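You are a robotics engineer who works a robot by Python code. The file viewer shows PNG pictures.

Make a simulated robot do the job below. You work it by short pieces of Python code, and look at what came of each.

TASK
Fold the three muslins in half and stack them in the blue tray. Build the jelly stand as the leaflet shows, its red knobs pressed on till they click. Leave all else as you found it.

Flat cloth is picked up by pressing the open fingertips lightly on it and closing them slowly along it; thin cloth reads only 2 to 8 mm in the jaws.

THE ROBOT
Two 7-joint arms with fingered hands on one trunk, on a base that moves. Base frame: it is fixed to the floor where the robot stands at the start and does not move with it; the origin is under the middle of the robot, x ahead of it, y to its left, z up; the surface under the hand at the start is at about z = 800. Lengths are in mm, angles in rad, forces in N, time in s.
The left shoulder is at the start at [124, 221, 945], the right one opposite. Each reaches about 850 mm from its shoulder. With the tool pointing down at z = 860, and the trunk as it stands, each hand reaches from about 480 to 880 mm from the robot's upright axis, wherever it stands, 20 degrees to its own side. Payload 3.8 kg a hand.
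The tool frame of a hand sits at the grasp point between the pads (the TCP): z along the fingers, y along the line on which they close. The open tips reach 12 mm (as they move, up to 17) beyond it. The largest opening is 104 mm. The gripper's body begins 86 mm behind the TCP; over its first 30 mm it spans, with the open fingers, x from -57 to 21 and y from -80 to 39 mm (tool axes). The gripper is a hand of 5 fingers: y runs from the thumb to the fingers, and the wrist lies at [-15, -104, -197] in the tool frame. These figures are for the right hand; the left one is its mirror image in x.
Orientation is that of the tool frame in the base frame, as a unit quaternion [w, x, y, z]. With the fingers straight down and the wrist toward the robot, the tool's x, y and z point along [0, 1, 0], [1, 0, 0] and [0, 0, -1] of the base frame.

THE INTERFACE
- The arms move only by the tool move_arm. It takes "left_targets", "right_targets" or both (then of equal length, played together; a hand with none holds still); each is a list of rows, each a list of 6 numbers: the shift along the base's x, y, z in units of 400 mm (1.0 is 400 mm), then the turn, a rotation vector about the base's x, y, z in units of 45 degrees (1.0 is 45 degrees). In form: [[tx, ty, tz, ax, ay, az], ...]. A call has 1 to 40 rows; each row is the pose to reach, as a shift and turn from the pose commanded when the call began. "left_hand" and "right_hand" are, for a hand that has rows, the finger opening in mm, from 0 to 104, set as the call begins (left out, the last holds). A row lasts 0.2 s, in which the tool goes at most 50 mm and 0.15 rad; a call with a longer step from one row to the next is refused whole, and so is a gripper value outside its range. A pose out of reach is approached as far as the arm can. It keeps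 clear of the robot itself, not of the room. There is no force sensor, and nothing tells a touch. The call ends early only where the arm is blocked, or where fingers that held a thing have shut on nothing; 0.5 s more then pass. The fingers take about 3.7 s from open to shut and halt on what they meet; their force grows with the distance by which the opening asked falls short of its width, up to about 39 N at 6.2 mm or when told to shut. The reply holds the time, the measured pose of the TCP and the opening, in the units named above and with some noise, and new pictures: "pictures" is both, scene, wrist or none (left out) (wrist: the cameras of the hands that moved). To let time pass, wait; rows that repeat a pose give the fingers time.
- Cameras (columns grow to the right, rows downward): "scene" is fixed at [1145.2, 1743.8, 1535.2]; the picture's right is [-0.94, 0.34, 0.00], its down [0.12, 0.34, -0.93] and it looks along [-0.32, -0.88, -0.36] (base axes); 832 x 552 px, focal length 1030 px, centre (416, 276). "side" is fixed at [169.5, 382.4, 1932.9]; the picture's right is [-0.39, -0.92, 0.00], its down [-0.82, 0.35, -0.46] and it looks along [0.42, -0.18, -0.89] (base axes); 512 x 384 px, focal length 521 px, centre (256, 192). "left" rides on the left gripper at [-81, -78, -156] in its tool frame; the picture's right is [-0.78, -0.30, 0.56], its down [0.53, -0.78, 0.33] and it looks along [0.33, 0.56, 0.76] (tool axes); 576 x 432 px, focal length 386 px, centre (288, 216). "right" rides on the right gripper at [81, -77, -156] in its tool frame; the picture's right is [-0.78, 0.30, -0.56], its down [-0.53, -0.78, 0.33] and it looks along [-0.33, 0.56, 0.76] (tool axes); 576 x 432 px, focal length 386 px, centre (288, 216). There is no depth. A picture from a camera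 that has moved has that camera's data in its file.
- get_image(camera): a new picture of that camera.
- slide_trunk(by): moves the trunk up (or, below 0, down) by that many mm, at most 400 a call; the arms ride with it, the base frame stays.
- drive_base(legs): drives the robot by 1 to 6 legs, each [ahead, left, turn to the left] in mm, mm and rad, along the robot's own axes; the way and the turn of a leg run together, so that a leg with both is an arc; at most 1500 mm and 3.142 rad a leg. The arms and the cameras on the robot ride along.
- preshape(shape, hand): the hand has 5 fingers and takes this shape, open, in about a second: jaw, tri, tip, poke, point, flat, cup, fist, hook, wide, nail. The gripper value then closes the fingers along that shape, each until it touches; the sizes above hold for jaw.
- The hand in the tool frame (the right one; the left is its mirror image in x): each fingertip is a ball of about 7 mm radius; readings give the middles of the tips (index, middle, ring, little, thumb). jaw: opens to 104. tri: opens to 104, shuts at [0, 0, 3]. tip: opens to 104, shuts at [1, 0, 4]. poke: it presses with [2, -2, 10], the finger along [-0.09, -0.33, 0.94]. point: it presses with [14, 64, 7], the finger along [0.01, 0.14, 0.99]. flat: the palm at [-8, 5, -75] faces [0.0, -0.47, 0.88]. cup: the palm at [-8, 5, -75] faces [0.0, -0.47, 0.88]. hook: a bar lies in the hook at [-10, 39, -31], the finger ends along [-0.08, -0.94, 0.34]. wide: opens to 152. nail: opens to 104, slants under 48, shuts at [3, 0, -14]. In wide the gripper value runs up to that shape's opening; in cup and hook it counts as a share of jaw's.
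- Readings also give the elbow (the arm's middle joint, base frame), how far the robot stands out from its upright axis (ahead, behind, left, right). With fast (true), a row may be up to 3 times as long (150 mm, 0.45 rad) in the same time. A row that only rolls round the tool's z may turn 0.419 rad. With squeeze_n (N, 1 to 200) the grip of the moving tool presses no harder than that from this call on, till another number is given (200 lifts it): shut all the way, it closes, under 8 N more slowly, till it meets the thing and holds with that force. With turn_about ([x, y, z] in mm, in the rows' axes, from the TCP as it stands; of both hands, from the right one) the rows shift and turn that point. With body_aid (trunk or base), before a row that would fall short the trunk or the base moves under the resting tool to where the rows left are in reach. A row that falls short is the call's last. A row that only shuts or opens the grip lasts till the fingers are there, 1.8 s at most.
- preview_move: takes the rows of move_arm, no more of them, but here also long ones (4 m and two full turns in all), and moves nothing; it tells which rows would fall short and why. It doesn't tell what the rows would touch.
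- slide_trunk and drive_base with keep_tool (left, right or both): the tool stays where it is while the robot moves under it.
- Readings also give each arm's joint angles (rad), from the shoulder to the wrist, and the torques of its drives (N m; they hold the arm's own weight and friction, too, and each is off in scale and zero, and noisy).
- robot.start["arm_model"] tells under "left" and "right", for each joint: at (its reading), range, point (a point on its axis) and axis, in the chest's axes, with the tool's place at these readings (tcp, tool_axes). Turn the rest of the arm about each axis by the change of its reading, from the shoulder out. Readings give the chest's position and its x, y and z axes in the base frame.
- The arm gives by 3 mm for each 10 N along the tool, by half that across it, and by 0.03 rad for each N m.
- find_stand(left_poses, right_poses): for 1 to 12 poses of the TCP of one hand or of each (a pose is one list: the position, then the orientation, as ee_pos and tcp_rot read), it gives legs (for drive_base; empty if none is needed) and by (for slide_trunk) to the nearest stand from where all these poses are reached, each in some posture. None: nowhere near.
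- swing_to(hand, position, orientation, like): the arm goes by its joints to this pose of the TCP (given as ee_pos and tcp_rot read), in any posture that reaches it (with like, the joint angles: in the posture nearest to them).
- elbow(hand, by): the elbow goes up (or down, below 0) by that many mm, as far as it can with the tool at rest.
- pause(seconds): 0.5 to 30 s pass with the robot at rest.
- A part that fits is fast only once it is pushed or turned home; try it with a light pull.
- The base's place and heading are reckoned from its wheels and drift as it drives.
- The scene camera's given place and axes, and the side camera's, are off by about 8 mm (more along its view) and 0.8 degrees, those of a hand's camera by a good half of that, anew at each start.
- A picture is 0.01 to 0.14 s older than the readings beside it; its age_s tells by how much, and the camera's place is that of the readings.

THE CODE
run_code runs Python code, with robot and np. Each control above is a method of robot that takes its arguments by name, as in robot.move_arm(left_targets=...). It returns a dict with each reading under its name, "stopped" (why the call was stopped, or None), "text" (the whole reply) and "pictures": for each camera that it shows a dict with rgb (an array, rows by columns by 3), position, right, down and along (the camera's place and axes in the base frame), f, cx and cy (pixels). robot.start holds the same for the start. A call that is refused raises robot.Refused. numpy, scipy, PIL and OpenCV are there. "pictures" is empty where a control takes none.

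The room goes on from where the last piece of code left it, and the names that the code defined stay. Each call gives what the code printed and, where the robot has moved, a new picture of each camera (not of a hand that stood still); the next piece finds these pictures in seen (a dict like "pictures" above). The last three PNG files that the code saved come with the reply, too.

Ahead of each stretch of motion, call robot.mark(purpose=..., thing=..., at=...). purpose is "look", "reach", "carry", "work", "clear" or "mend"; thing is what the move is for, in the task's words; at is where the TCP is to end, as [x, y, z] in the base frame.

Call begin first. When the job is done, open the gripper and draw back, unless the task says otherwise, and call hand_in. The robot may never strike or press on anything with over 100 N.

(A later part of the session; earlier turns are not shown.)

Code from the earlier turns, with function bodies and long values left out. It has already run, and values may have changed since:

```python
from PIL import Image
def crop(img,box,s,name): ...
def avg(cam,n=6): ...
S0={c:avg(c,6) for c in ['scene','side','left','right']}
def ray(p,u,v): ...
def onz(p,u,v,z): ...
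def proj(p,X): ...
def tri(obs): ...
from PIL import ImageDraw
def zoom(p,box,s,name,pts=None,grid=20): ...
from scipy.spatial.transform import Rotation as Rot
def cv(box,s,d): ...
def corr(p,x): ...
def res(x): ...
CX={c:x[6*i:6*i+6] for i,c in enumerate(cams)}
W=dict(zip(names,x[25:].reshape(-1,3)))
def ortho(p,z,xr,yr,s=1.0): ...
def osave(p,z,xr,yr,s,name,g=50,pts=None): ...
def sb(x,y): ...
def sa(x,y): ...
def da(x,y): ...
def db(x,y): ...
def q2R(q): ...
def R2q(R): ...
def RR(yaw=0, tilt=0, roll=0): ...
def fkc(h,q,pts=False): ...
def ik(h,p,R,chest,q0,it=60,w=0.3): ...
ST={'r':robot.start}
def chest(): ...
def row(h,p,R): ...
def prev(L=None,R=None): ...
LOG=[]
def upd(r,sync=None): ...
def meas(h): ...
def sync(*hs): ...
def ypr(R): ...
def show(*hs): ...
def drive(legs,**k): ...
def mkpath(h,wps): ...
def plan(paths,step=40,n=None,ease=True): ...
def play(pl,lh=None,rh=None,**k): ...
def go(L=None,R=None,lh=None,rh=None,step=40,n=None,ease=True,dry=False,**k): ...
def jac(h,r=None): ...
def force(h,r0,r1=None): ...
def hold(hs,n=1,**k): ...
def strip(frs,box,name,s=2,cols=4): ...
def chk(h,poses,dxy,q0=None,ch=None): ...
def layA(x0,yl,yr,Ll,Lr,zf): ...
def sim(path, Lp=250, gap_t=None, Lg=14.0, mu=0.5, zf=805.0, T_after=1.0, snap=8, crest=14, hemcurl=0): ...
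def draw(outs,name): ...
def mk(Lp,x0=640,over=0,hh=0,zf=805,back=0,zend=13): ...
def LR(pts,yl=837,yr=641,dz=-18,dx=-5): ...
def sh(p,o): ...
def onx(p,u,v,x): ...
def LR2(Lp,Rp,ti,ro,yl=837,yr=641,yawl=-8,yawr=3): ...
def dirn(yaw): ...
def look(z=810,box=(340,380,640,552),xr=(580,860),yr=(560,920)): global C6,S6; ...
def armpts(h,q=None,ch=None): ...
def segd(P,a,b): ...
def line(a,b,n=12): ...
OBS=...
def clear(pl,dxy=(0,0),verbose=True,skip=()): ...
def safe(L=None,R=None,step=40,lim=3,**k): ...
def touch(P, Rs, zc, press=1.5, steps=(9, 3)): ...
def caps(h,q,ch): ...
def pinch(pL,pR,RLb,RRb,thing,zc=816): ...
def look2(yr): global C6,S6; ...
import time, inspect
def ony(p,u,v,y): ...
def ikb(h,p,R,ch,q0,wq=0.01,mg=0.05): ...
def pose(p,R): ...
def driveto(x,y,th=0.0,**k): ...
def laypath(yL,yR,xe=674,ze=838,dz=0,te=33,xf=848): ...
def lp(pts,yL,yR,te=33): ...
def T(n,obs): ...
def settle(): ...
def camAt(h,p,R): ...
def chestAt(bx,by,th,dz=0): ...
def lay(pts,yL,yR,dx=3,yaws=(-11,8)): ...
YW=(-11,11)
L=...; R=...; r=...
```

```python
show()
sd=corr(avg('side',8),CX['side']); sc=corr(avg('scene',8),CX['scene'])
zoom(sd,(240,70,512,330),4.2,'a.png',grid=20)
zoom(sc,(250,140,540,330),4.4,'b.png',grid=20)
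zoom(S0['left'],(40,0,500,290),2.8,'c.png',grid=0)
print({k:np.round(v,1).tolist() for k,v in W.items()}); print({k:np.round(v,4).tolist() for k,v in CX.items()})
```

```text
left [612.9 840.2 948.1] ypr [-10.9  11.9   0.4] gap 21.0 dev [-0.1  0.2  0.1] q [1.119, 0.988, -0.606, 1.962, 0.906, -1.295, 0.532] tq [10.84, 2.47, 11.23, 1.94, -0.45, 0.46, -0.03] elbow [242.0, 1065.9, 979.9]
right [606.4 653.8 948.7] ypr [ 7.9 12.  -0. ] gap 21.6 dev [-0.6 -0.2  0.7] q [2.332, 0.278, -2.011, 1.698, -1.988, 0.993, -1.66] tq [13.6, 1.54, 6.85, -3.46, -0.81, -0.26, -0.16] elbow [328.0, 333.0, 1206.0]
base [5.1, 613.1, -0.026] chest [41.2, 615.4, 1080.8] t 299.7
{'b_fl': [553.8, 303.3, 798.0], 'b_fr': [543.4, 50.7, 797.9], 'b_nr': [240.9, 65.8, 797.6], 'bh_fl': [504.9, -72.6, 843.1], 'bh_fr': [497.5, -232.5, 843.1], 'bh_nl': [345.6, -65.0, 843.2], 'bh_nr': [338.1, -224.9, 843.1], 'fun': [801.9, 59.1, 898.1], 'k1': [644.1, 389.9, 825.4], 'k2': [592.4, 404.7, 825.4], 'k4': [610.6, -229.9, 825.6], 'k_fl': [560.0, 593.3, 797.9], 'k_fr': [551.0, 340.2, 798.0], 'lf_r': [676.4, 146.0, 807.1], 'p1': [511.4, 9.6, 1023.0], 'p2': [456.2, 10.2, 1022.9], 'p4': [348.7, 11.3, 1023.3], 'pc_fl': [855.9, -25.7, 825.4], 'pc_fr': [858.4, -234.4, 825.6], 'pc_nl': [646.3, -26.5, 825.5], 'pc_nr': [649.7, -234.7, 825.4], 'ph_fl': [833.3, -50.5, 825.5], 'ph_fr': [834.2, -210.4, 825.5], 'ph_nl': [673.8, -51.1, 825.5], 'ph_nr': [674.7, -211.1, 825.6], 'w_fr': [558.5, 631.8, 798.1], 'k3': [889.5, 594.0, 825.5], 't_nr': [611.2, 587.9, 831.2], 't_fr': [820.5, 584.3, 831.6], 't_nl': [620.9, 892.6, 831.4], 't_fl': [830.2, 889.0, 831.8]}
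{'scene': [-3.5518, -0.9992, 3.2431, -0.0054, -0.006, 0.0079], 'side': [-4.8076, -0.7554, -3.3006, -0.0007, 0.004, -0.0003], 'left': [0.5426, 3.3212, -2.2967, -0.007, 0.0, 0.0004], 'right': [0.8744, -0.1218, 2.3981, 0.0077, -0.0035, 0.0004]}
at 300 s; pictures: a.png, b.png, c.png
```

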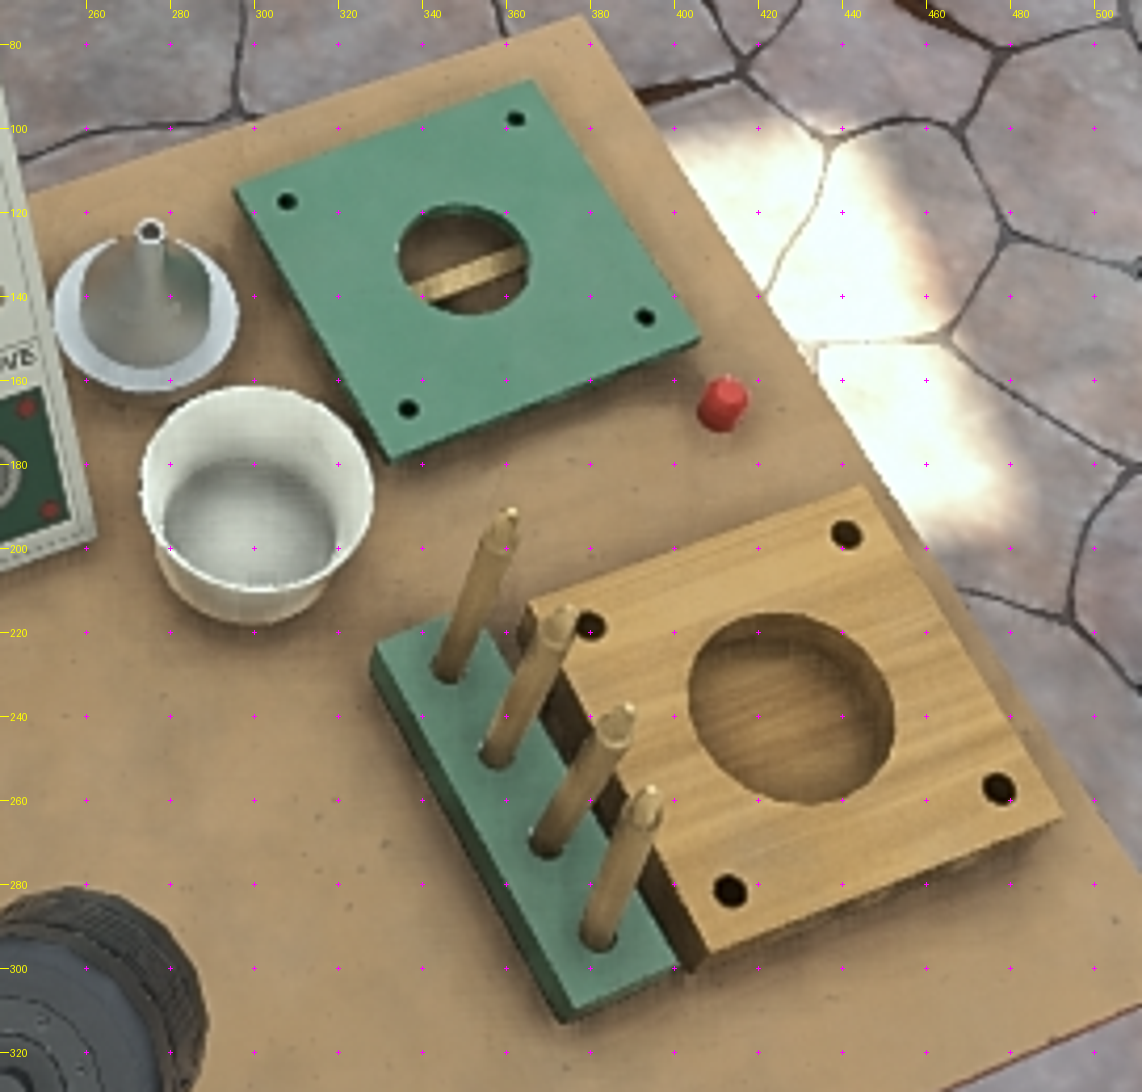

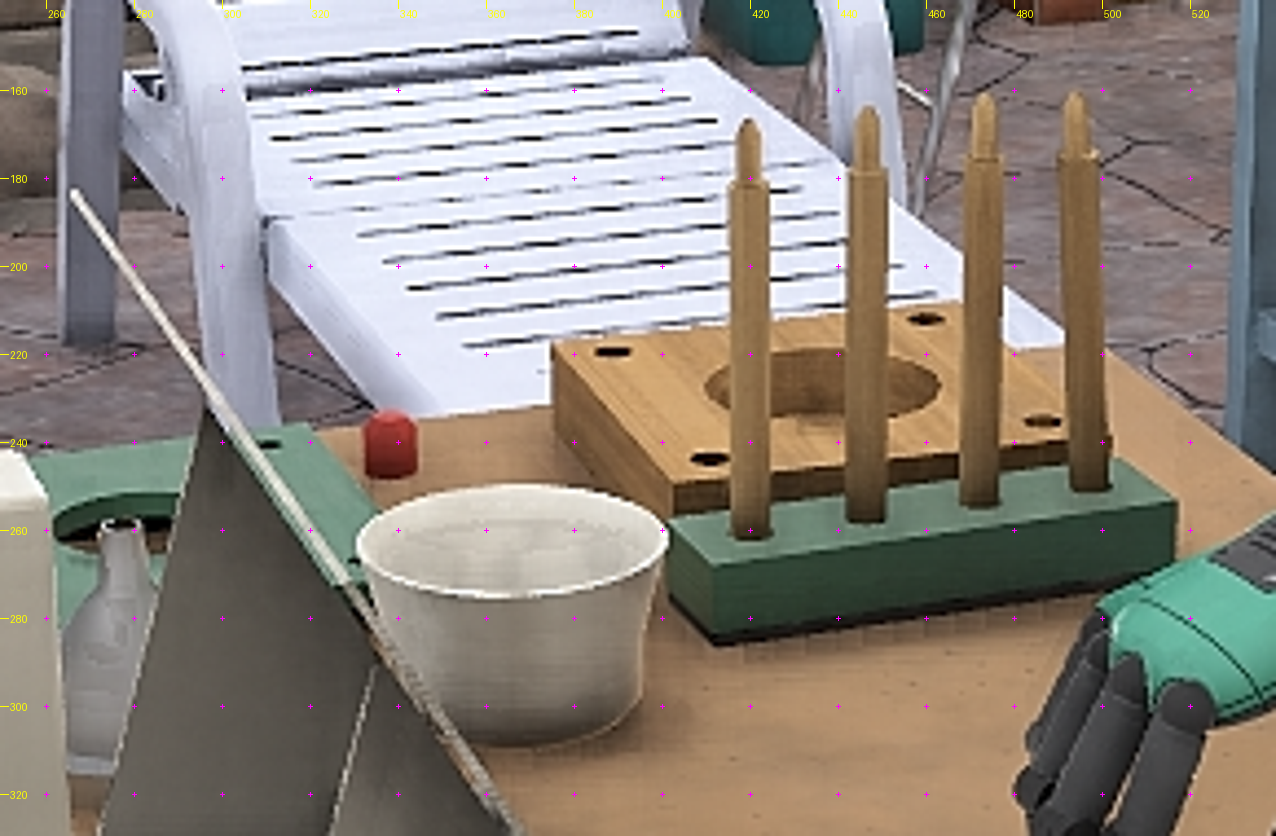

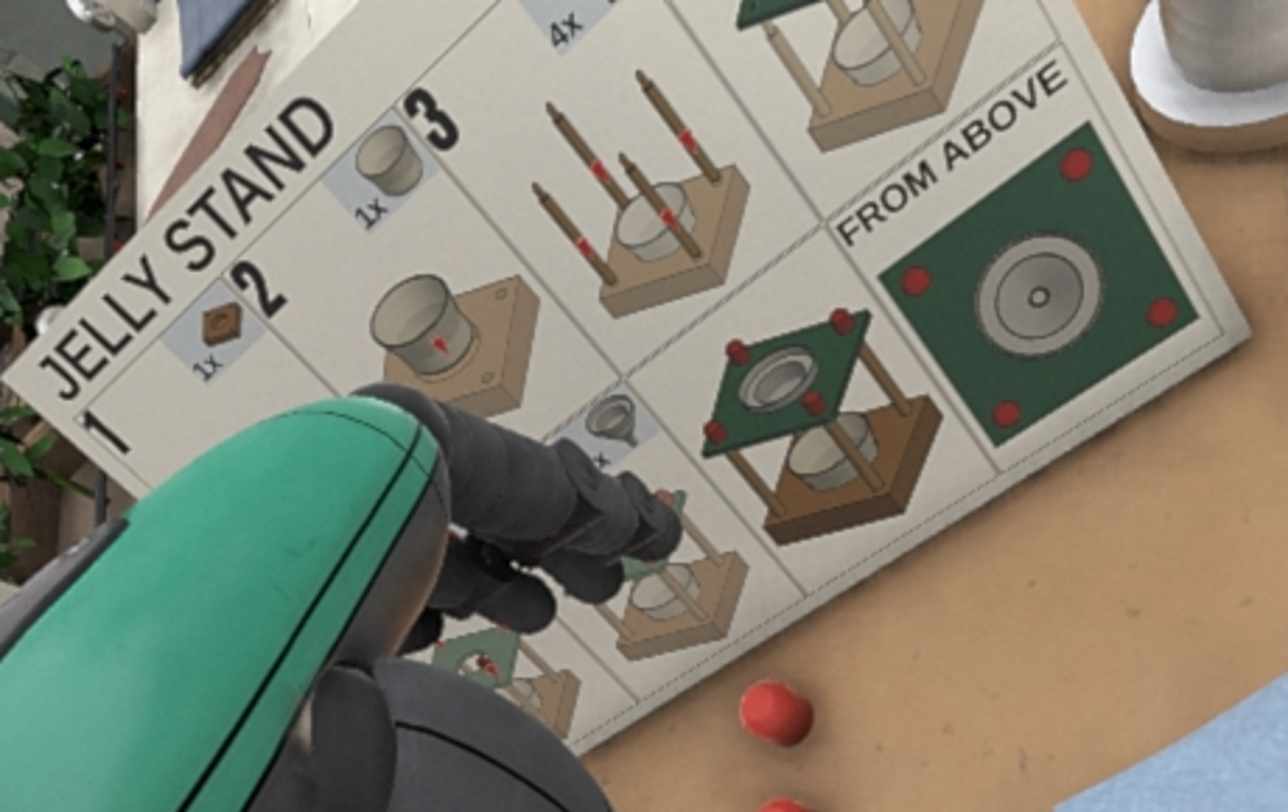

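```python
seenk=set()
for h,s,g,t in LOG:
    if s!='jaw':
        k=(h,s,round(g/8))
        if k in seenk: continue
        seenk.add(k); print(h,s,g,t.round(0).tolist())
S6={c:avg(c,3) for c in ['left','right']}; C6={c:corr(S6[c],CX[c]) for c in S6}
print('k3 top',onz(C6['left'],431,11,830).round(1), 'base',onz(C6['left'],436,30,803).round(1))
zoom(S6['left'],(380,0,576,120),5,'a.png',grid=20)
for yaw,t,rl in((-60,5,0),(-60,6,12),(-55,8,18)):
    f=robot.find_stand(left_poses=[pose([888,603,821],RR(yaw,t,rl))]); print(yaw,t,rl,f['text'].replace('\n',' '), (np.array([888,603,821])+RR(yaw,t,rl)@[15,-104,-197]).round(0),(np.array([888,603,821])+RR(yaw,t,rl)@[-81,-78,-156]).round(0))
print(OBS['leaflet'][0].min(0),OBS['leaflet'][0].max(0),OBS['leaflet'][1]); print(robot.start['chest position'],robot.start['chest axes'],robot.start['trunk travel left (down, up)'],robot.start['stands out'])
print('blue table leg',onz(sc,660,330,0).round(0),onz(sc,536,245,0).round(0),'lounger',onz(sc,272,218,0).round(0))
```

```text
right tri 102.3 [[8.0, 58.0, 4.0], [-9.0, 59.0, 4.0], [-26.0, -8.0, -50.0], [-36.0, -9.0, -55.0], [-0.0, -59.0, 1.0]]
left tri 102.1 [[-8.0, 58.0, 4.0], [9.0, 59.0, 5.0], [25.0, -8.0, -50.0], [36.0, -9.0, -55.0], [0.0, -59.0, 2.0]]
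left tri 48.7 [[-9.0, 32.0, 4.0], [9.0, 32.0, 4.0], [25.0, -8.0, -55.0], [37.0, -8.0, -62.0], [1.0, -33.0, 3.0]]
right tri 50.2 [[9.0, 32.0, 3.0], [-10.0, 32.0, 3.0], [-25.0, -7.0, -55.0], [-37.0, -8.0, -62.0], [0.0, -34.0, 1.0]]
left tri 0.0 [[-8.0, -4.0, 2.0], [10.0, 0.0, -1.0], [25.0, -6.0, -64.0], [37.0, -6.0, -69.0], [0.0, 4.0, -4.0]]
right tri 0.0 [[10.0, 0.0, 4.0], [-8.0, -2.0, 3.0], [-25.0, -7.0, -56.0], [-36.0, -8.0, -62.0], [1.0, -6.0, 4.0]]
left tri 4.6 [[-12.0, 1.0, 4.0], [12.0, -0.0, 3.0], [26.0, -7.0, -61.0], [36.0, -7.0, -67.0], [1.0, -6.0, -5.0]]
k3 top [882.5 607.1 830. ] base [888.5 608.3 803. ]
-60 5 0 legs: [[75.0, 0.0, 0.0], [0.0, 0.0, -1.047]] by: 0.0 [ 841.  715. 1008.] [772. 642. 970.]
-60 6 12 legs: [[75.0, 0.0, 0.0], [0.0, 0.0, -1.047]] by: 0.0 [ 803.  697. 1005.] [745. 627. 948.]
-55 8 18 legs: [[75.0, 0.0, 0.0], [0.0, 0.0, -1.047]] by: 0.0 [775. 683. 997.] [731. 608. 932.]
[677.79 140.   802.  ] [ 844.665  565.    1066.   ] 4
[87.4, 0.1, 960.6] [[0.9149, 0.0, -0.4036], [0.0, 1.0, -0.0001], [0.4036, 0.0001, 0.9149]] [-56.0, 400.0] [580.0, 320.0, 550.0, 470.0]
blue table leg [ -797. -1108.     0.] [ -782. -2072.     0.] lounger [  215. -2870.     0.]
at 300 s; pictures: scene, side, a.png
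```

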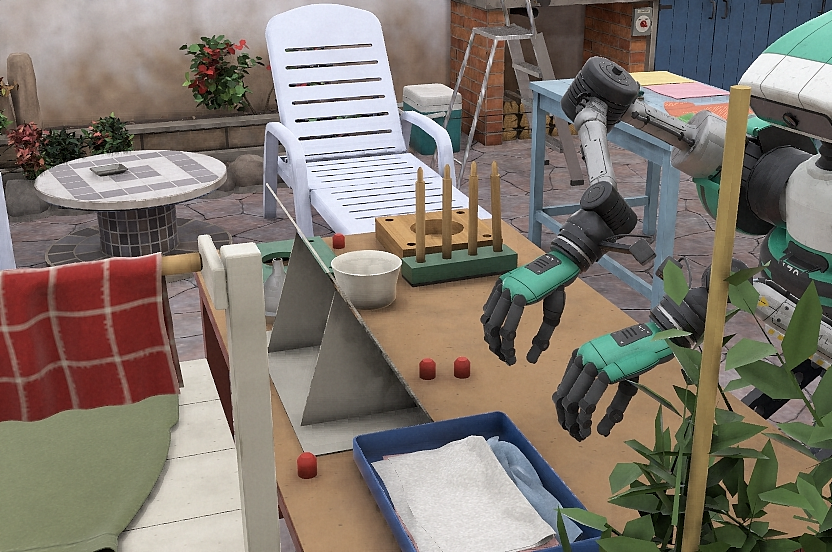

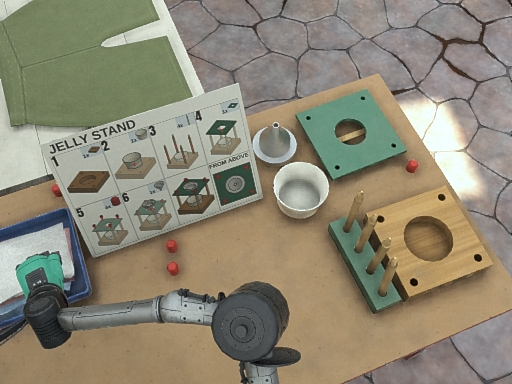

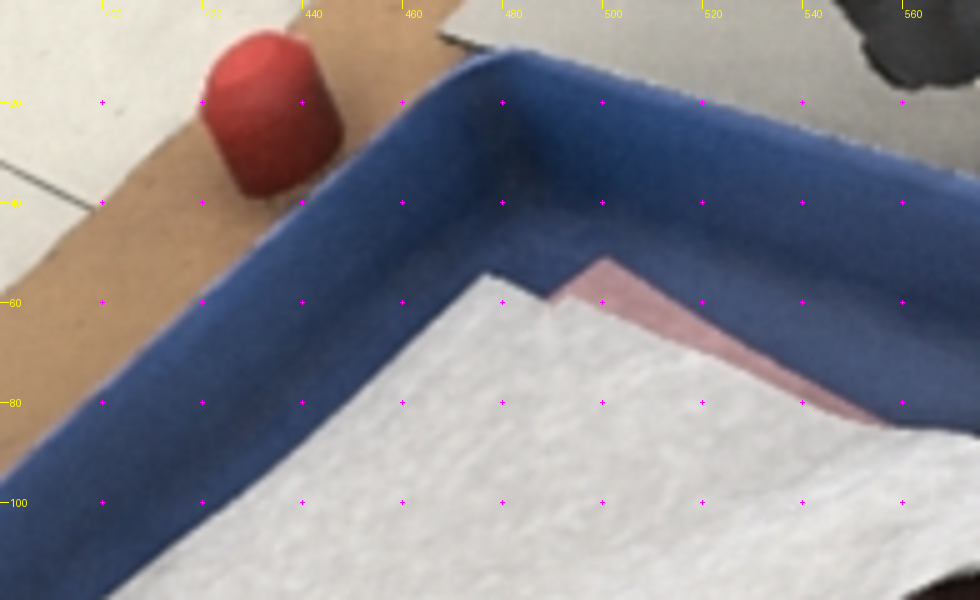

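```python
o=sc['position']; d1=ray(sc,684,247); d2=ray(sc,770,296)
from scipy.optimize import least_squares
f=lambda t:[(o+t[0]*d1)[0]-(o+t[1]*d2)[0],(o+t[0]*d1)[2]-(o+t[1]*d2)[2],((o+t[0]*d1)[1]+(o+t[1]*d2)[1])/2-236]
t=least_squares(f,[2000,1800]).x; print((o+t[0]*d1).round(0),(o+t[1]*d2).round(0),'base x -92.5')
d3=ray(sc,648,322)
for y in(100,130,160): print('scissor knee',ony(sc,648,322,y).round(0))
CH0=(np.array(robot.start['chest position']),np.array(robot.start['chest axes']).T)
def chestAt0(bx,by,th,c=CH0):
    Rz=Rot.from_euler('z',th).as_matrix(); return (np.array([bx,by,0])+Rz@c[0],Rz@c[1])
print(chest(),chestAt0(5.1,613.1,-0.026))
for bx,by,th in((5,613,-.026),(30,613,-.026),(45,600,-.1),(5,560,-.3),(25,560,-.3)):
  for yaw,t,rl in((-60,6,12),(-52,10,15),(-50,12,20)):
    ch=chestAt0(bx,by,th); Rm=RR(yaw,t,rl); q,e=ikb('left',[888,606,821],Rm,ch,np.array([1.5,.4,-.8,.9,.9,-.9,-.3]))
    c=caps('left',q,ch); dl=min(segd(OBS['leaflet'][0]+[0,10,0],a,b).min()-rad for a,b,rad in c.values())
    print((bx,by,th),(yaw,t,rl),round(e,1),q.round(2),'leaflet',round(dl),'elbow',c['elbow'][0].round(0))
```

```text
[-11. 102. 828.] [-10. 370. 826.] base x -92.5
scissor knee [ 58. 100. 674.]
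scissor knee [ 78. 130. 690.]
scissor knee [ 98. 160. 705.]
(array([  41.2,  615.4, 1080.8]), array([[ 0.9727,  0.0239,  0.2307],
       [-0.0233,  0.9997, -0.0055],
       [-0.2307,  0.    ,  0.973 ]])) (array([ 92.47306017, 610.92782222, 960.6       ]), array([[ 9.14590781e-01,  2.59970708e-02,  4.03466191e-01],
       [-2.37847200e-02,  9.99662019e-01, -1.03924516e-02],
       [-4.03600000e-01, -1.00000000e-04,  9.14900000e-01]]))
(5, 613, -0.026) (-60, 6, 12) 70.0 [ 1.99 -0.1  -0.74  0.19  1.18 -0.97 -0.94] leaflet 32 elbow [425. 799. 990.]
(5, 613, -0.026) (-52, 10, 15) 40.4 [ 1.98 -0.12 -0.74  0.19  1.08 -0.86 -0.79] leaflet 36 elbow [425. 794. 987.]
(5, 613, -0.026) (-50, 12, 20) 21.2 [ 1.97 -0.14 -0.75  0.2   1.   -0.78 -0.74] leaflet 33 elbow [424. 787. 985.]
(30, 613, -0.026) (-60, 6, 12) 41.9 [ 1.99 -0.11 -0.69  0.19  1.12 -1.01 -0.93] leaflet 43 elbow [450. 799. 991.]
(30, 613, -0.026) (-52, 10, 15) 12.1 [ 1.98 -0.13 -0.7   0.2   1.04 -0.9  -0.78] leaflet 35 elbow [449. 793. 988.]
(30, 613, -0.026) (-50, 12, 20) 0.3 [ 1.88 -0.04 -0.82  0.48  0.94 -0.88 -0.57] leaflet 22 elbow [454. 815. 958.]
(45, 600, -0.1) (-60, 6, 12) 2.7 [ 1.98  0.   -0.66  0.24  1.1  -1.1  -0.93] leaflet 44 elbow [482. 789. 989.]
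(45, 600, -0.1) (-52, 10, 15) 0.1 [ 1.79  0.19 -0.78  0.75  1.   -1.05 -0.53] leaflet 29 elbow [484. 837. 933.]
(45, 600, -0.1) (-50, 12, 20) 0.0 [ 1.73  0.25 -0.83  0.93  0.89 -1.   -0.38] leaflet 22 elbow [481. 852. 918.]
(5, 560, -0.3) (-60, 6, 12) 0.4 [ 1.89  0.39 -0.63  0.44  1.14 -1.19 -0.95] leaflet 43 elbow [481. 770. 964.]
(5, 560, -0.3) (-52, 10, 15) 0.1 [ 1.72  0.53 -0.68  0.84  1.08 -1.1  -0.62] leaflet 29 elbow [474. 809. 923.]
(5, 560, -0.3) (-50, 12, 20) 0.0 [ 1.65  0.59 -0.71  1.01  0.99 -1.03 -0.48] leaflet 22 elbow [468. 825. 910.]
(25, 560, -0.3) (-60, 6, 12) 0.1 [ 1.77  0.5  -0.65  0.75  1.16 -1.24 -0.79] leaflet 43 elbow [496. 803. 933.]
(25, 560, -0.3) (-52, 10, 15) 0.0 [ 1.65  0.6  -0.68  1.02  1.07 -1.12 -0.52] leaflet 29 elbow [486. 830. 910.]
(25, 560, -0.3) (-50, 12, 20) 0.0 [ 1.6   0.65 -0.7   1.16  0.97 -1.05 -0.4 ] leaflet 22 elbow [480. 843. 900.]
at 300 s; pictures: none, as the robot has not moved
```

```python
def fs(**k):
    f=robot.find_stand(**k)
    if not f or f.get('legs') is None: return f['text'] if f else None
    x,y,t=ST['r']['robot x, y, heading']
    for a,l,w in f['legs']:
        tm=t+w/2; s=np.sinc(w/2/np.pi); x+=s*(a*np.cos(tm)-l*np.sin(tm)); y+=s*(a*np.sin(tm)+l*np.cos(tm)); t+=w
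    return round(x),round(y),round(t,2),f['by']
for X in (900,950,1000,1050,1150,1300):
    print(X,fs(left_poses=[pose([X,600,900],RR(0,0,0))],right_poses=[pose([X,300,900],RR(0,0,0))]))
for yaw,t,rl in((-50,12,20),(-45,15,20),(-45,20,25)):
    print(yaw,t,rl,fs(left_poses=[pose([888,606,821],RR(yaw,t,rl))]))
```

```text
900 legs: None
by: None
950 legs: None
by: None
1000 legs: None
by: None
1050 legs: None
by: None
1150 legs: None
by: None
1300 legs: None
by: None
-50 12 20 (78, 536, -0.55, 0.0)
-45 15 20 (78, 536, -0.55, 0.0)
-45 20 25 (80, 611, -0.55, 0.0)
at 300 s; pictures: scene, side
```

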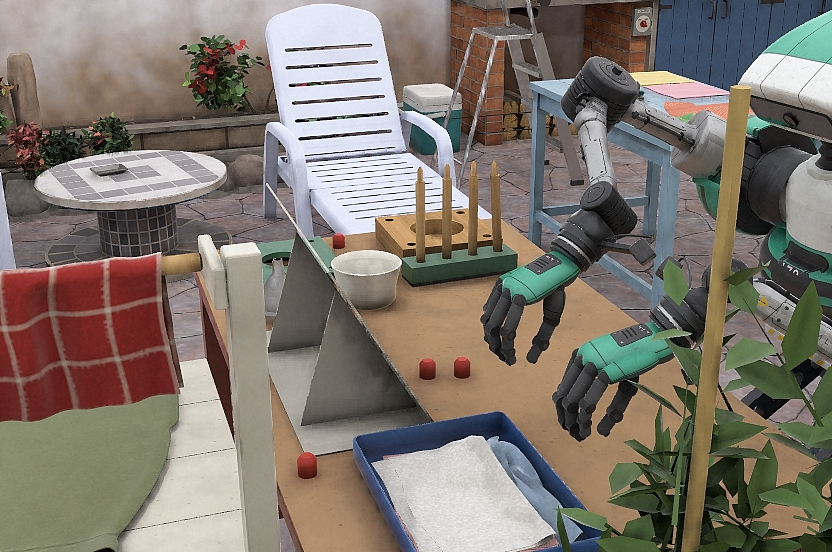

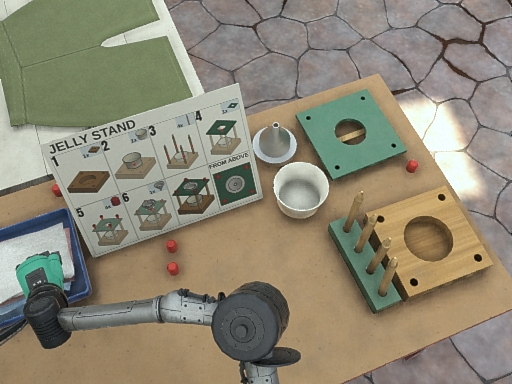

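```python
def arcto(x,y,th):
    bx,by,bt=ST['r']['robot x, y, heading']; w=th-bt; tm=bt+w/2; s=np.sinc(w/2/np.pi); dx,dy=x-bx,y-by
    return [float((np.cos(tm)*dx+np.sin(tm)*dy)/s),float((-np.sin(tm)*dx+np.cos(tm)*dy)/s),float(w)]
robot.mark(purpose='reach',thing='red knob',at=[888,606,821])
leg=arcto(72,545,-0.40); print(leg)
r=drive([leg],keep_tool='left'); st=r['stopped']
r=upd(robot.preshape(shape='tri',hand='left')); sync(); show()
Rk=RR(-60,6,8)
L=[(np.array([760,770,935.]),RR(-35,10,5)),(np.array([870,650,900.]),Rk),(np.array([888,608,870.]),Rk)]
print(safe(L=L,step=30)); print(safe(L=L+[(np.array([888,608,821.]),Rk)],step=30))
```

```text
[80.25090116339808, -52.72557884966793, -0.374]
left [613.9 832.4 948.7] ypr [-11.6  12.2   0.4] gap 95.1 dev [0. 0. 0.] q [1.093, 2.435, -1.037, 2.342, 1.592, -0.41, 0.475] tq [-0.3, 4.42, 9.9, -3.15, -0.2, 0.53, 0.05] elbow [174.8, 968.9, 1217.1]
right [640.8 355.5 947.9] ypr [-14.   11.9  -0. ] gap 21.6 dev [0. 0. 0.] q [2.33, 0.276, -2.012, 1.696, -1.991, 0.991, -1.658] tq [14.14, 2.34, 7.27, -3.39, -0.72, -0.16, -0.19] elbow [262.8, 163.0, 1205.9]
base [66.8, 549.8, -0.411] chest [102.4, 532.2, 1080.9] t 305.1
clear {('left', 'leaflet'): (50, 'palm_i', 13)} ikerr {'left': np.float64(0.0)} {'left': array([ 1.42,  0.73, -0.74,  0.85,  1.38, -1.12, -0.79])}
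True
clear {('left', 'leaflet'): (47, 'palm_i', 12)} ikerr {'left': np.float64(0.0)} {'left': array([ 1.34,  0.71, -0.73,  0.82,  1.4 , -1.04, -0.85])}
True
at 306 s; pictures: scene, right, left, side
```

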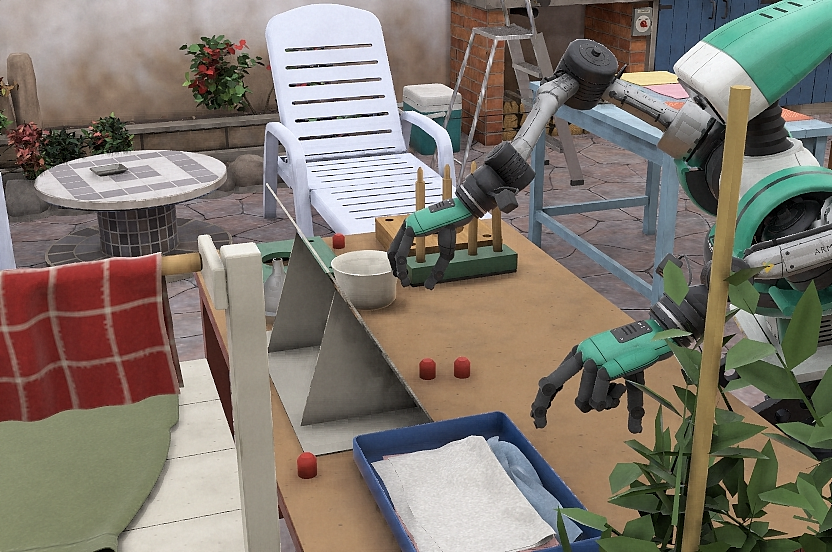

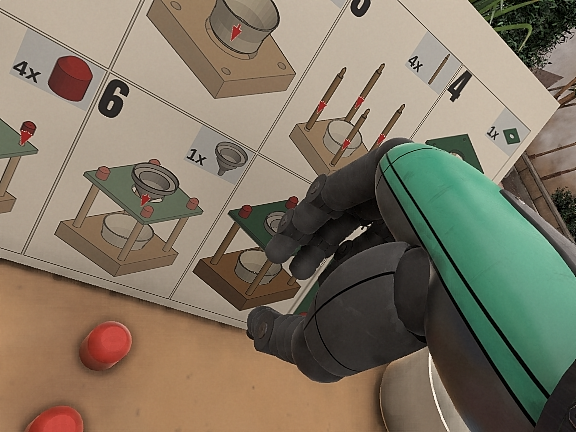

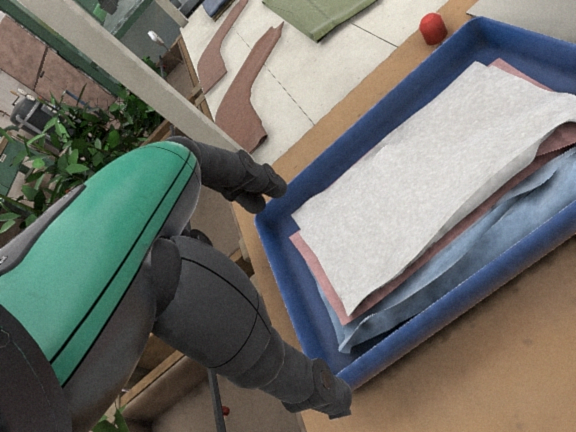

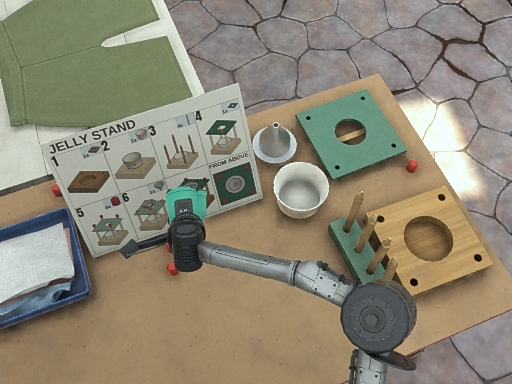

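```python
r=go(L=L,step=30,lh=46); show('left'); print(r['left_fingertips'])
time.sleep(.4)
Pl=corr(avg('left',3),CX['left'])
zoom(Pl,(200,170,440,400),4.5,'a.png',grid=20,pts=[tuple(proj(Pl,[888,608,830])),tuple(proj(Pl,[888,608,803]))])
```

```text
left [887.9 608.3 869.5] ypr [-60.2   5.8   8.1] gap 46.0 dev [-0.1  0.3 -0.5] q [1.398, 0.719, -0.686, 0.857, 1.337, -1.141, -0.798] tq [14.78, 2.26, 8.41, 4.51, 0.47, 0.48, 0.05] elbow [501.0, 794.0, 1001.0]
base [66.8, 549.8, -0.411] chest [102.5, 532.2, 1080.9] t 311.1
[[-9.0, 30.6, 4.3], [8.3, 30.3, 4.1], [24.9, -6.9, -54.8], [35.8, -8.4, -61.8], [-0.2, -31.6, 3.2]]
at 311 s; pictures: scene, left, side, a.png
```

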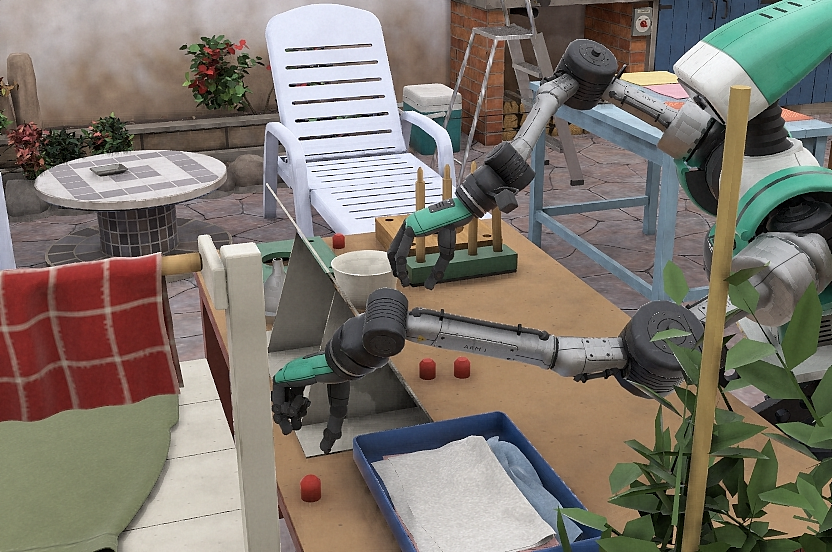

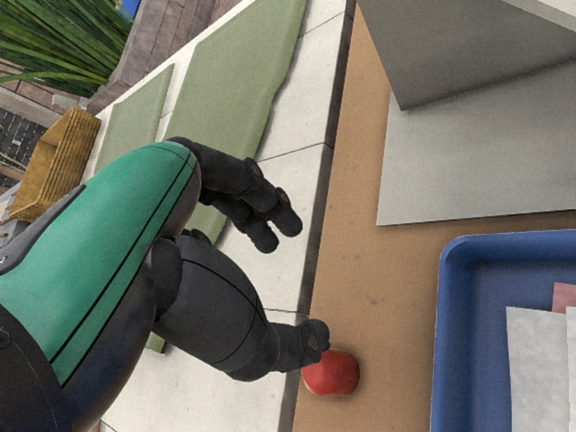

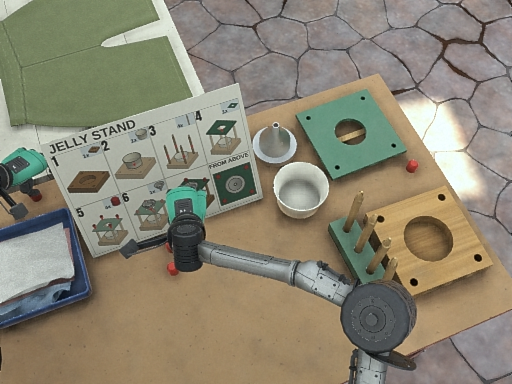

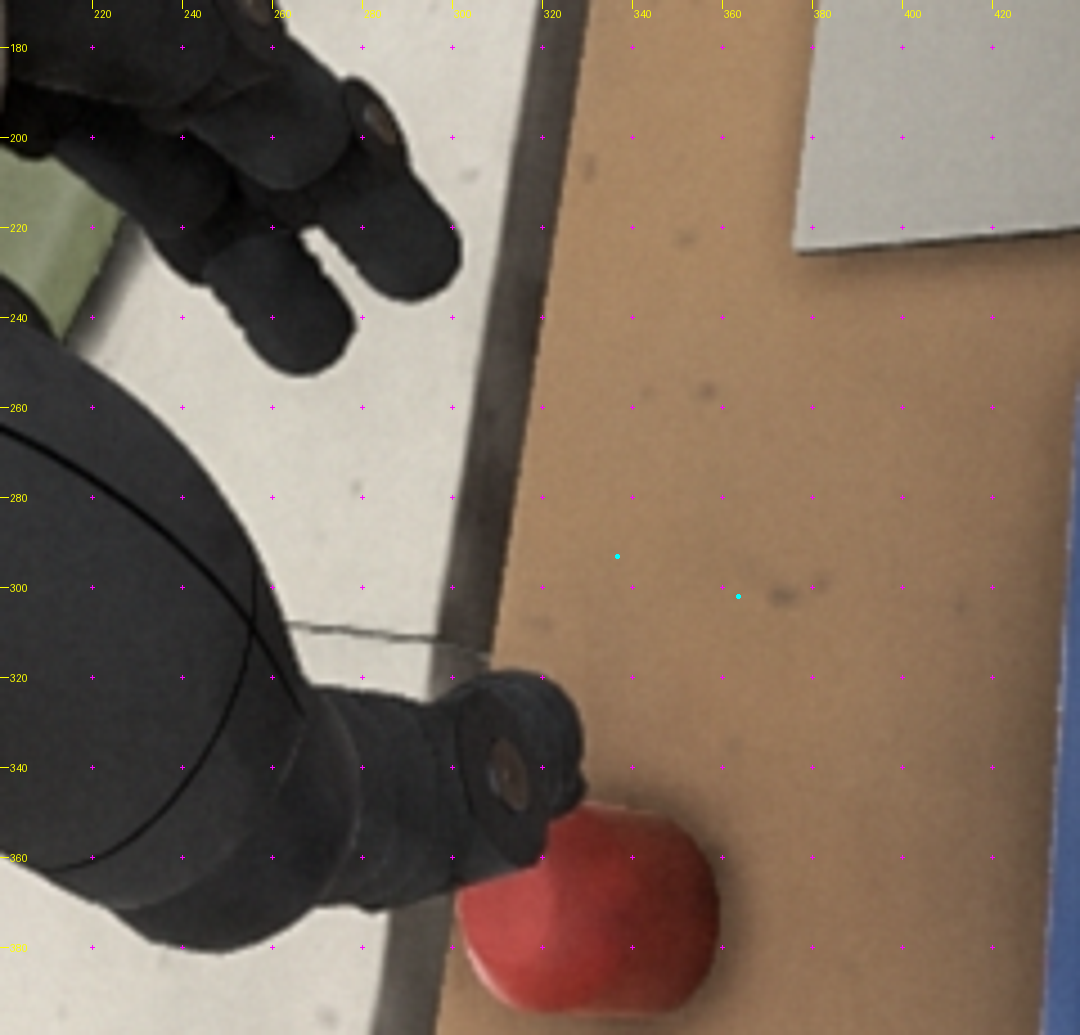

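```python
def redmask(img):
    a=img.astype(float); return np.clip(((a[...,0]-np.maximum(a[...,1],a[...,2]))/(a[...,0]+8)-0.36)/0.12,0,1)
def knobpts(c,R=np.eye(3),r=12,h=27.5):
    a=np.linspace(0,2*np.pi,48,endpoint=False); out=[]
    for rr,z in((r,0),(r,h-5.5),(r-4.5,h)): out.append(np.c_[rr*np.cos(a),rr*np.sin(a),np.full(48,z)])
    return np.vstack(out)@R.T+c
import cv2
def outline(p,P3,name,box,s,extra=None):
    im=Image.fromarray(p['rgb']).crop(box).resize((int((box[2]-box[0])*s),int((box[3]-box[1])*s)),Image.BICUBIC); d=ImageDraw.Draw(im)
    for Q in (P3 if isinstance(P3,list) else [P3]):
        for u,v in proj(p,Q):
            x=(u-box[0]+.5)*s;y=(v-box[1]+.5)*s; d.ellipse([x-1,y-1,x+1,y+1],fill=(0,255,255))
    if name: im.save(name)
    return im
c0=onz(Pl,338.5,372.5,803); print('base centre',c0.round(1),'top',onz(Pl,310,365,830.5).round(1))
s1=corr(avg('scene',4),CX['scene']); s2=corr(avg('side',4),CX['side'])
print('W',onz(s1,311,496,798).round(1), 'before',onz(sc,306.5,473,798).round(1))
outline(Pl,knobpts(c0),'a.png',(280,320,380,420),8)
df=np.abs(s1['rgb'].astype(int)-sc['rgb'].astype(int)).max(2).clip(0,80)*3
Image.fromarray(df.astype(np.uint8)).crop((240,150,640,552)).resize((800,804)).save('b.png')
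```

```text
base centre [901.5 650.1 803. ] top [900.6 647.8 830.5]
W [899.4 648.1 798. ] before [891.5 594.  798. ]
at 311 s; pictures: a.png, b.png
```

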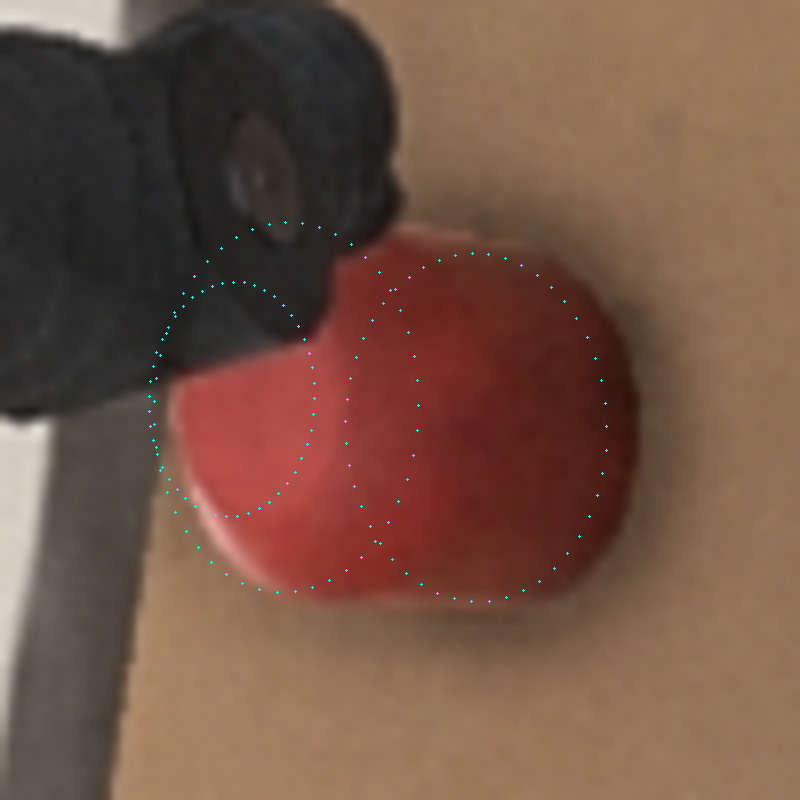

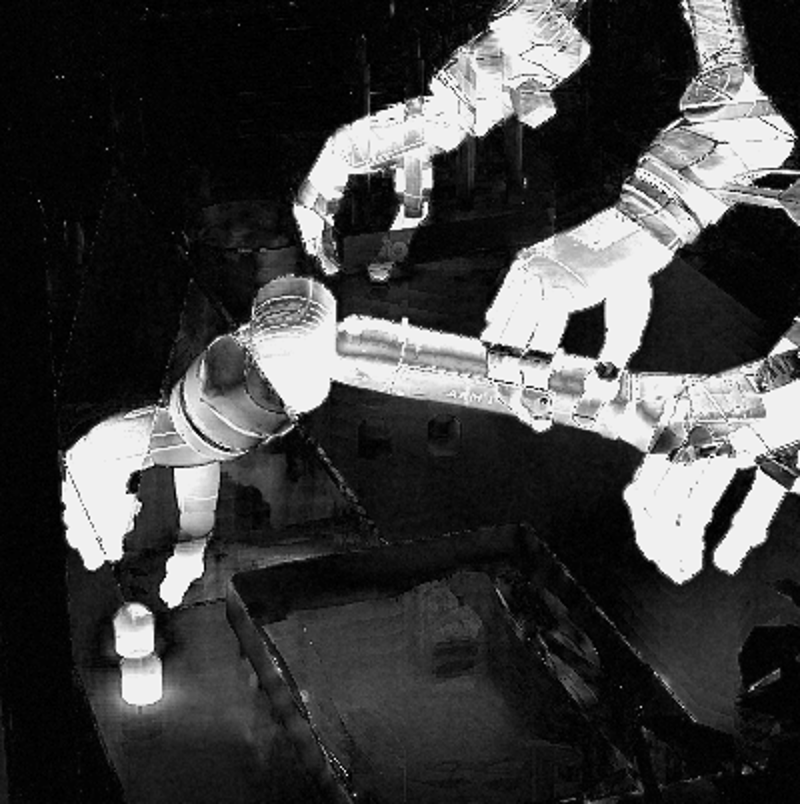

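```python
from scipy.spatial import ConvexHull
from scipy import ndimage as ndi
def hulldist(P2,Q2):
    eq=ConvexHull(P2).equations; return (Q2@eq[:,:2].T+eq[:,2]).max(1)
def rededge(p,box,dark=62):
    img=p['rgb'][box[1]:box[3],box[0]:box[2]].astype(np.float32); big=cv2.resize(img,None,fx=4,fy=4,interpolation=cv2.INTER_CUBIC)
    ratio=big[...,1]/(big[...,0]+4)
    core=(ratio<0.50)&(big[...,0]>45); lab,n=ndi.label(core); k=np.argmax(np.bincount(lab.ravel())[1:])+1; m=ndi.binary_fill_holes(lab==k)
    cs=max(cv2.findContours(m.astype(np.uint8),cv2.RETR_EXTERNAL,cv2.CHAIN_APPROX_NONE)[0],key=len)[:,0]
    lum=big.mean(2); sat=big[...,0]-big[...,2]; fing=ndi.binary_dilation((lum<75)&(np.abs(sat)<14),iterations=10)
    cs=cs[~fing[cs[:,1],cs[:,0]]]
    return (cs+.5)/4-.5+box[:2]
def fitknob(p,c0,z=803,free=False,r=12.6,h=27.5,m=46,name='a.png'):
    u,v=proj(p,np.r_[c0[:2],z+14]); H,Wd=p['rgb'].shape[:2]; box=np.array([max(0,u-m),max(0,v-m),min(Wd,u+m),min(H,v+m)]).astype(int)
    E=rededge(p,box)[::3]
    def f(x): return hulldist(proj(p,knobpts(np.r_[x[:2],z],r=x[2] if free else r,h=x[3] if free else h)),E)
    s=least_squares(f,np.r_[c0[:2],[r,h] if free else []],loss='soft_l1',f_scale=.5)
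    x=s.x; im=outline(p,knobpts(np.r_[x[:2],z],r=x[2] if free else r,h=x[3] if free else h),None,tuple(box),8); d=ImageDraw.Draw(im)
    for a,b in E: d.point([(a-box[0]+.5)*8,(b-box[1]+.5)*8],fill=(255,255,0))
    if name: im.save(name)
    return x.round(1),round(float(np.median(np.abs(s.fun))),2)
print(fitknob(Pl,c0,free=True)); print(fitknob(Pl,c0,name=None))
Pr=corr(avg('right',3),CX['right'])
print('k1',fitknob(Pr,onz(Pr,100,352,803),free=True,name='b.png'))
# where the tips appear against where they should
T,Rm=meas('left'); print(proj(Pl,T+np.array(ST['r']['left_fingertips'])[[0,1,4]]@Rm.T).round(1))
```

```text
(array([898.2, 649.9,  11.2,  27.5]), 0.46)
(array([899.4, 649.1]), 1.29)
k1 (array([644.1, 400.8,  12. ,  26.7]), 0.45)
[[288.9 222.1]
 [264.5 238.9]
 [313.  339.5]]
at 311 s; pictures: a.png, b.png
```

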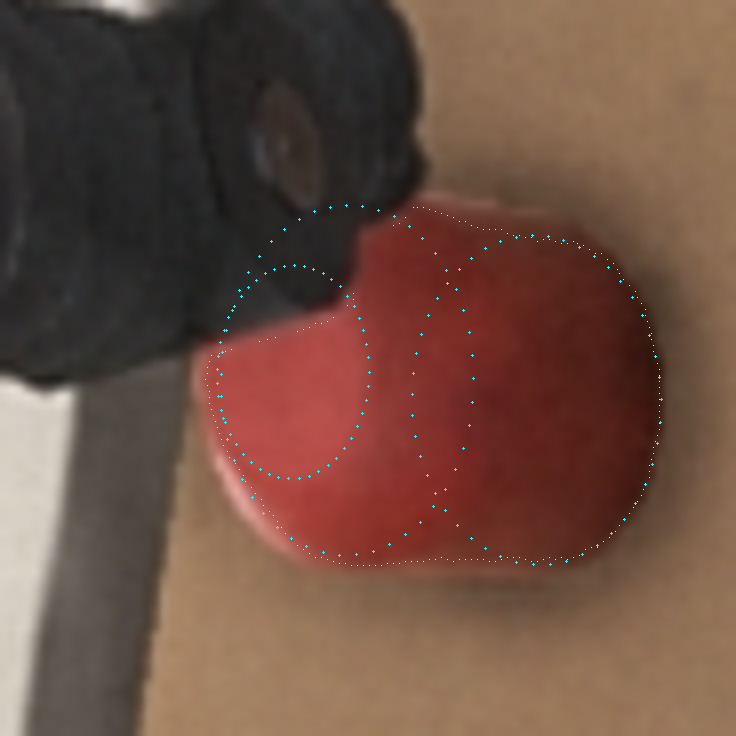

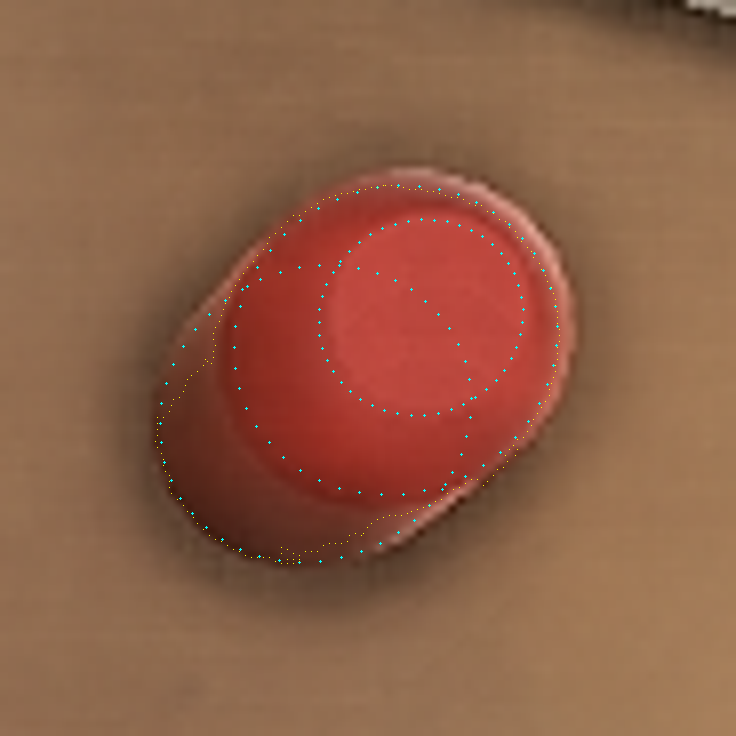

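```python
def jsteps(pl):
    out={}
    for h,Lr in pl.items():
        q=np.array(ST['r'][h+'_joint angles']); m=0
        for p,Rm in Lr:
            q2,e=ikb(h,p,Rm,chest(),q); m=max(m,np.abs(q2-q).max()); q=q2
        out[h]=round(m,2)
    return out
L=[(np.array([897,644,860.]),Rk),(np.array([898.6,649.3,842.]),Rk),(np.array([898.6,649.3,821.]),Rk)]
robot.mark(purpose='reach',thing='red knob',at=[899,649,821])
if safe(L=L,step=14):
    r0=ST['r']; r=go(L=L,step=14); show('left'); print(force('left',r0))
    Pl=corr(avg('left',2),CX['left'])
    outline(Pl,knobpts([899,649.5,803],r=12.5),'a.png',(220,180,400,380),5)
```

```text
clear {('left', 'leaflet'): (55, 'palm_i', 0)} ikerr {'left': np.float64(0.0)} {'left': array([ 1.36,  0.71, -0.65,  0.69,  1.4 , -1.09, -0.99])}
left [898.8 649.3 820.7] ypr [-60.2   5.9   8. ] gap 46.0 dev [ 0.2  0.  -0.3] q [1.37, 0.719, -0.691, 0.691, 1.433, -1.082, -0.991] tq [14.64, 2.39, 7.58, 4.69, 0.55, 0.36, -0.02] elbow [498.9, 795.1, 994.9]
base [66.8, 549.8, -0.411] chest [102.6, 532.1, 1080.7] t 312.9
[ 0.5 -0.   0.2]
at 313 s; pictures: scene, left, side, a.png
```

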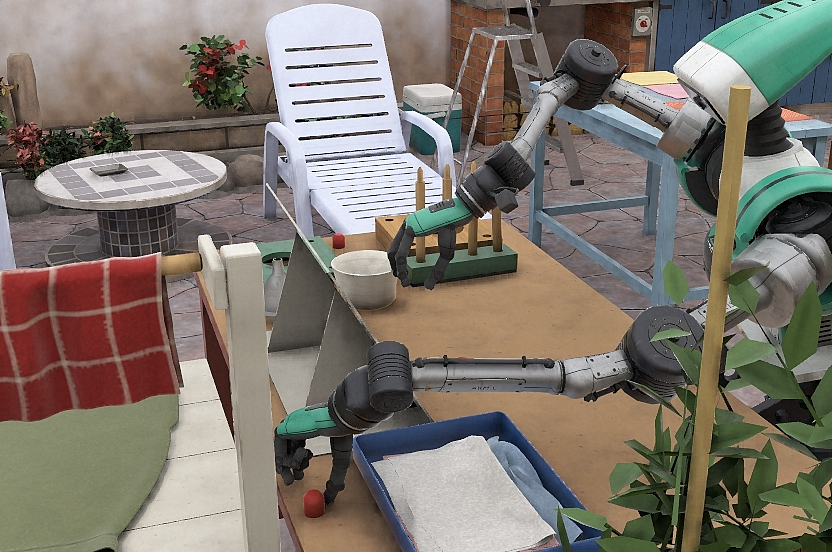

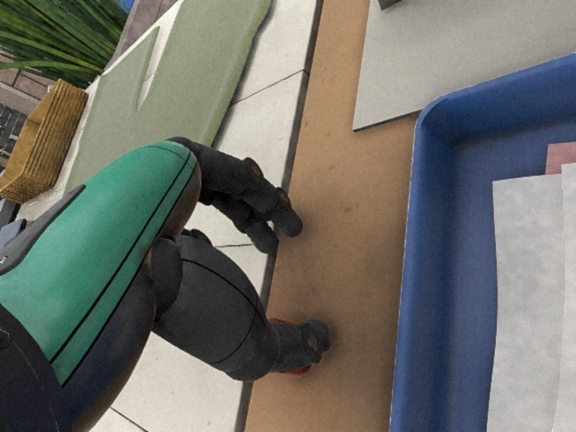

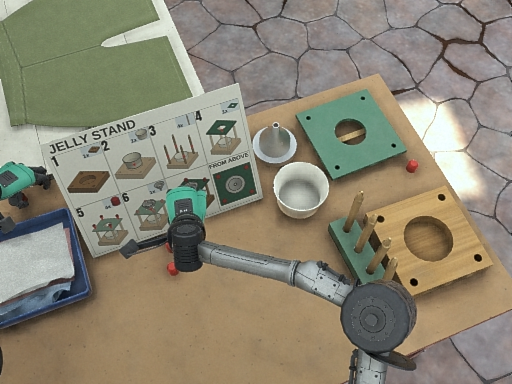

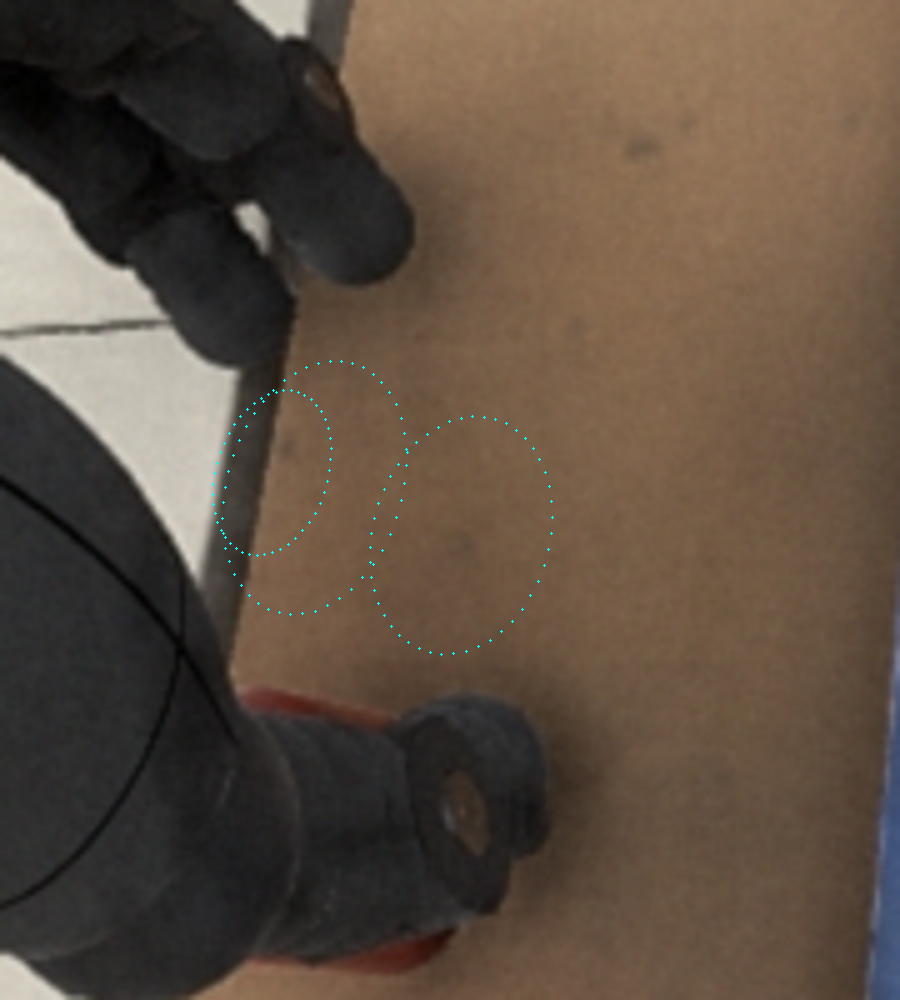

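```python
s1=corr(avg('scene'),CX['scene']); d1=corr(avg('side'),CX['side']); l1=avg('left',3)
Image.fromarray(s1['rgb']).resize((1248,828)).save('a.png')
zoom(s1,(260,430,400,552),7,'b.png')
Image.fromarray(l1['rgb']).resize((1152,864)).save('c.png')
```

```text
at 313 s; pictures: a.png, b.png, c.png
```

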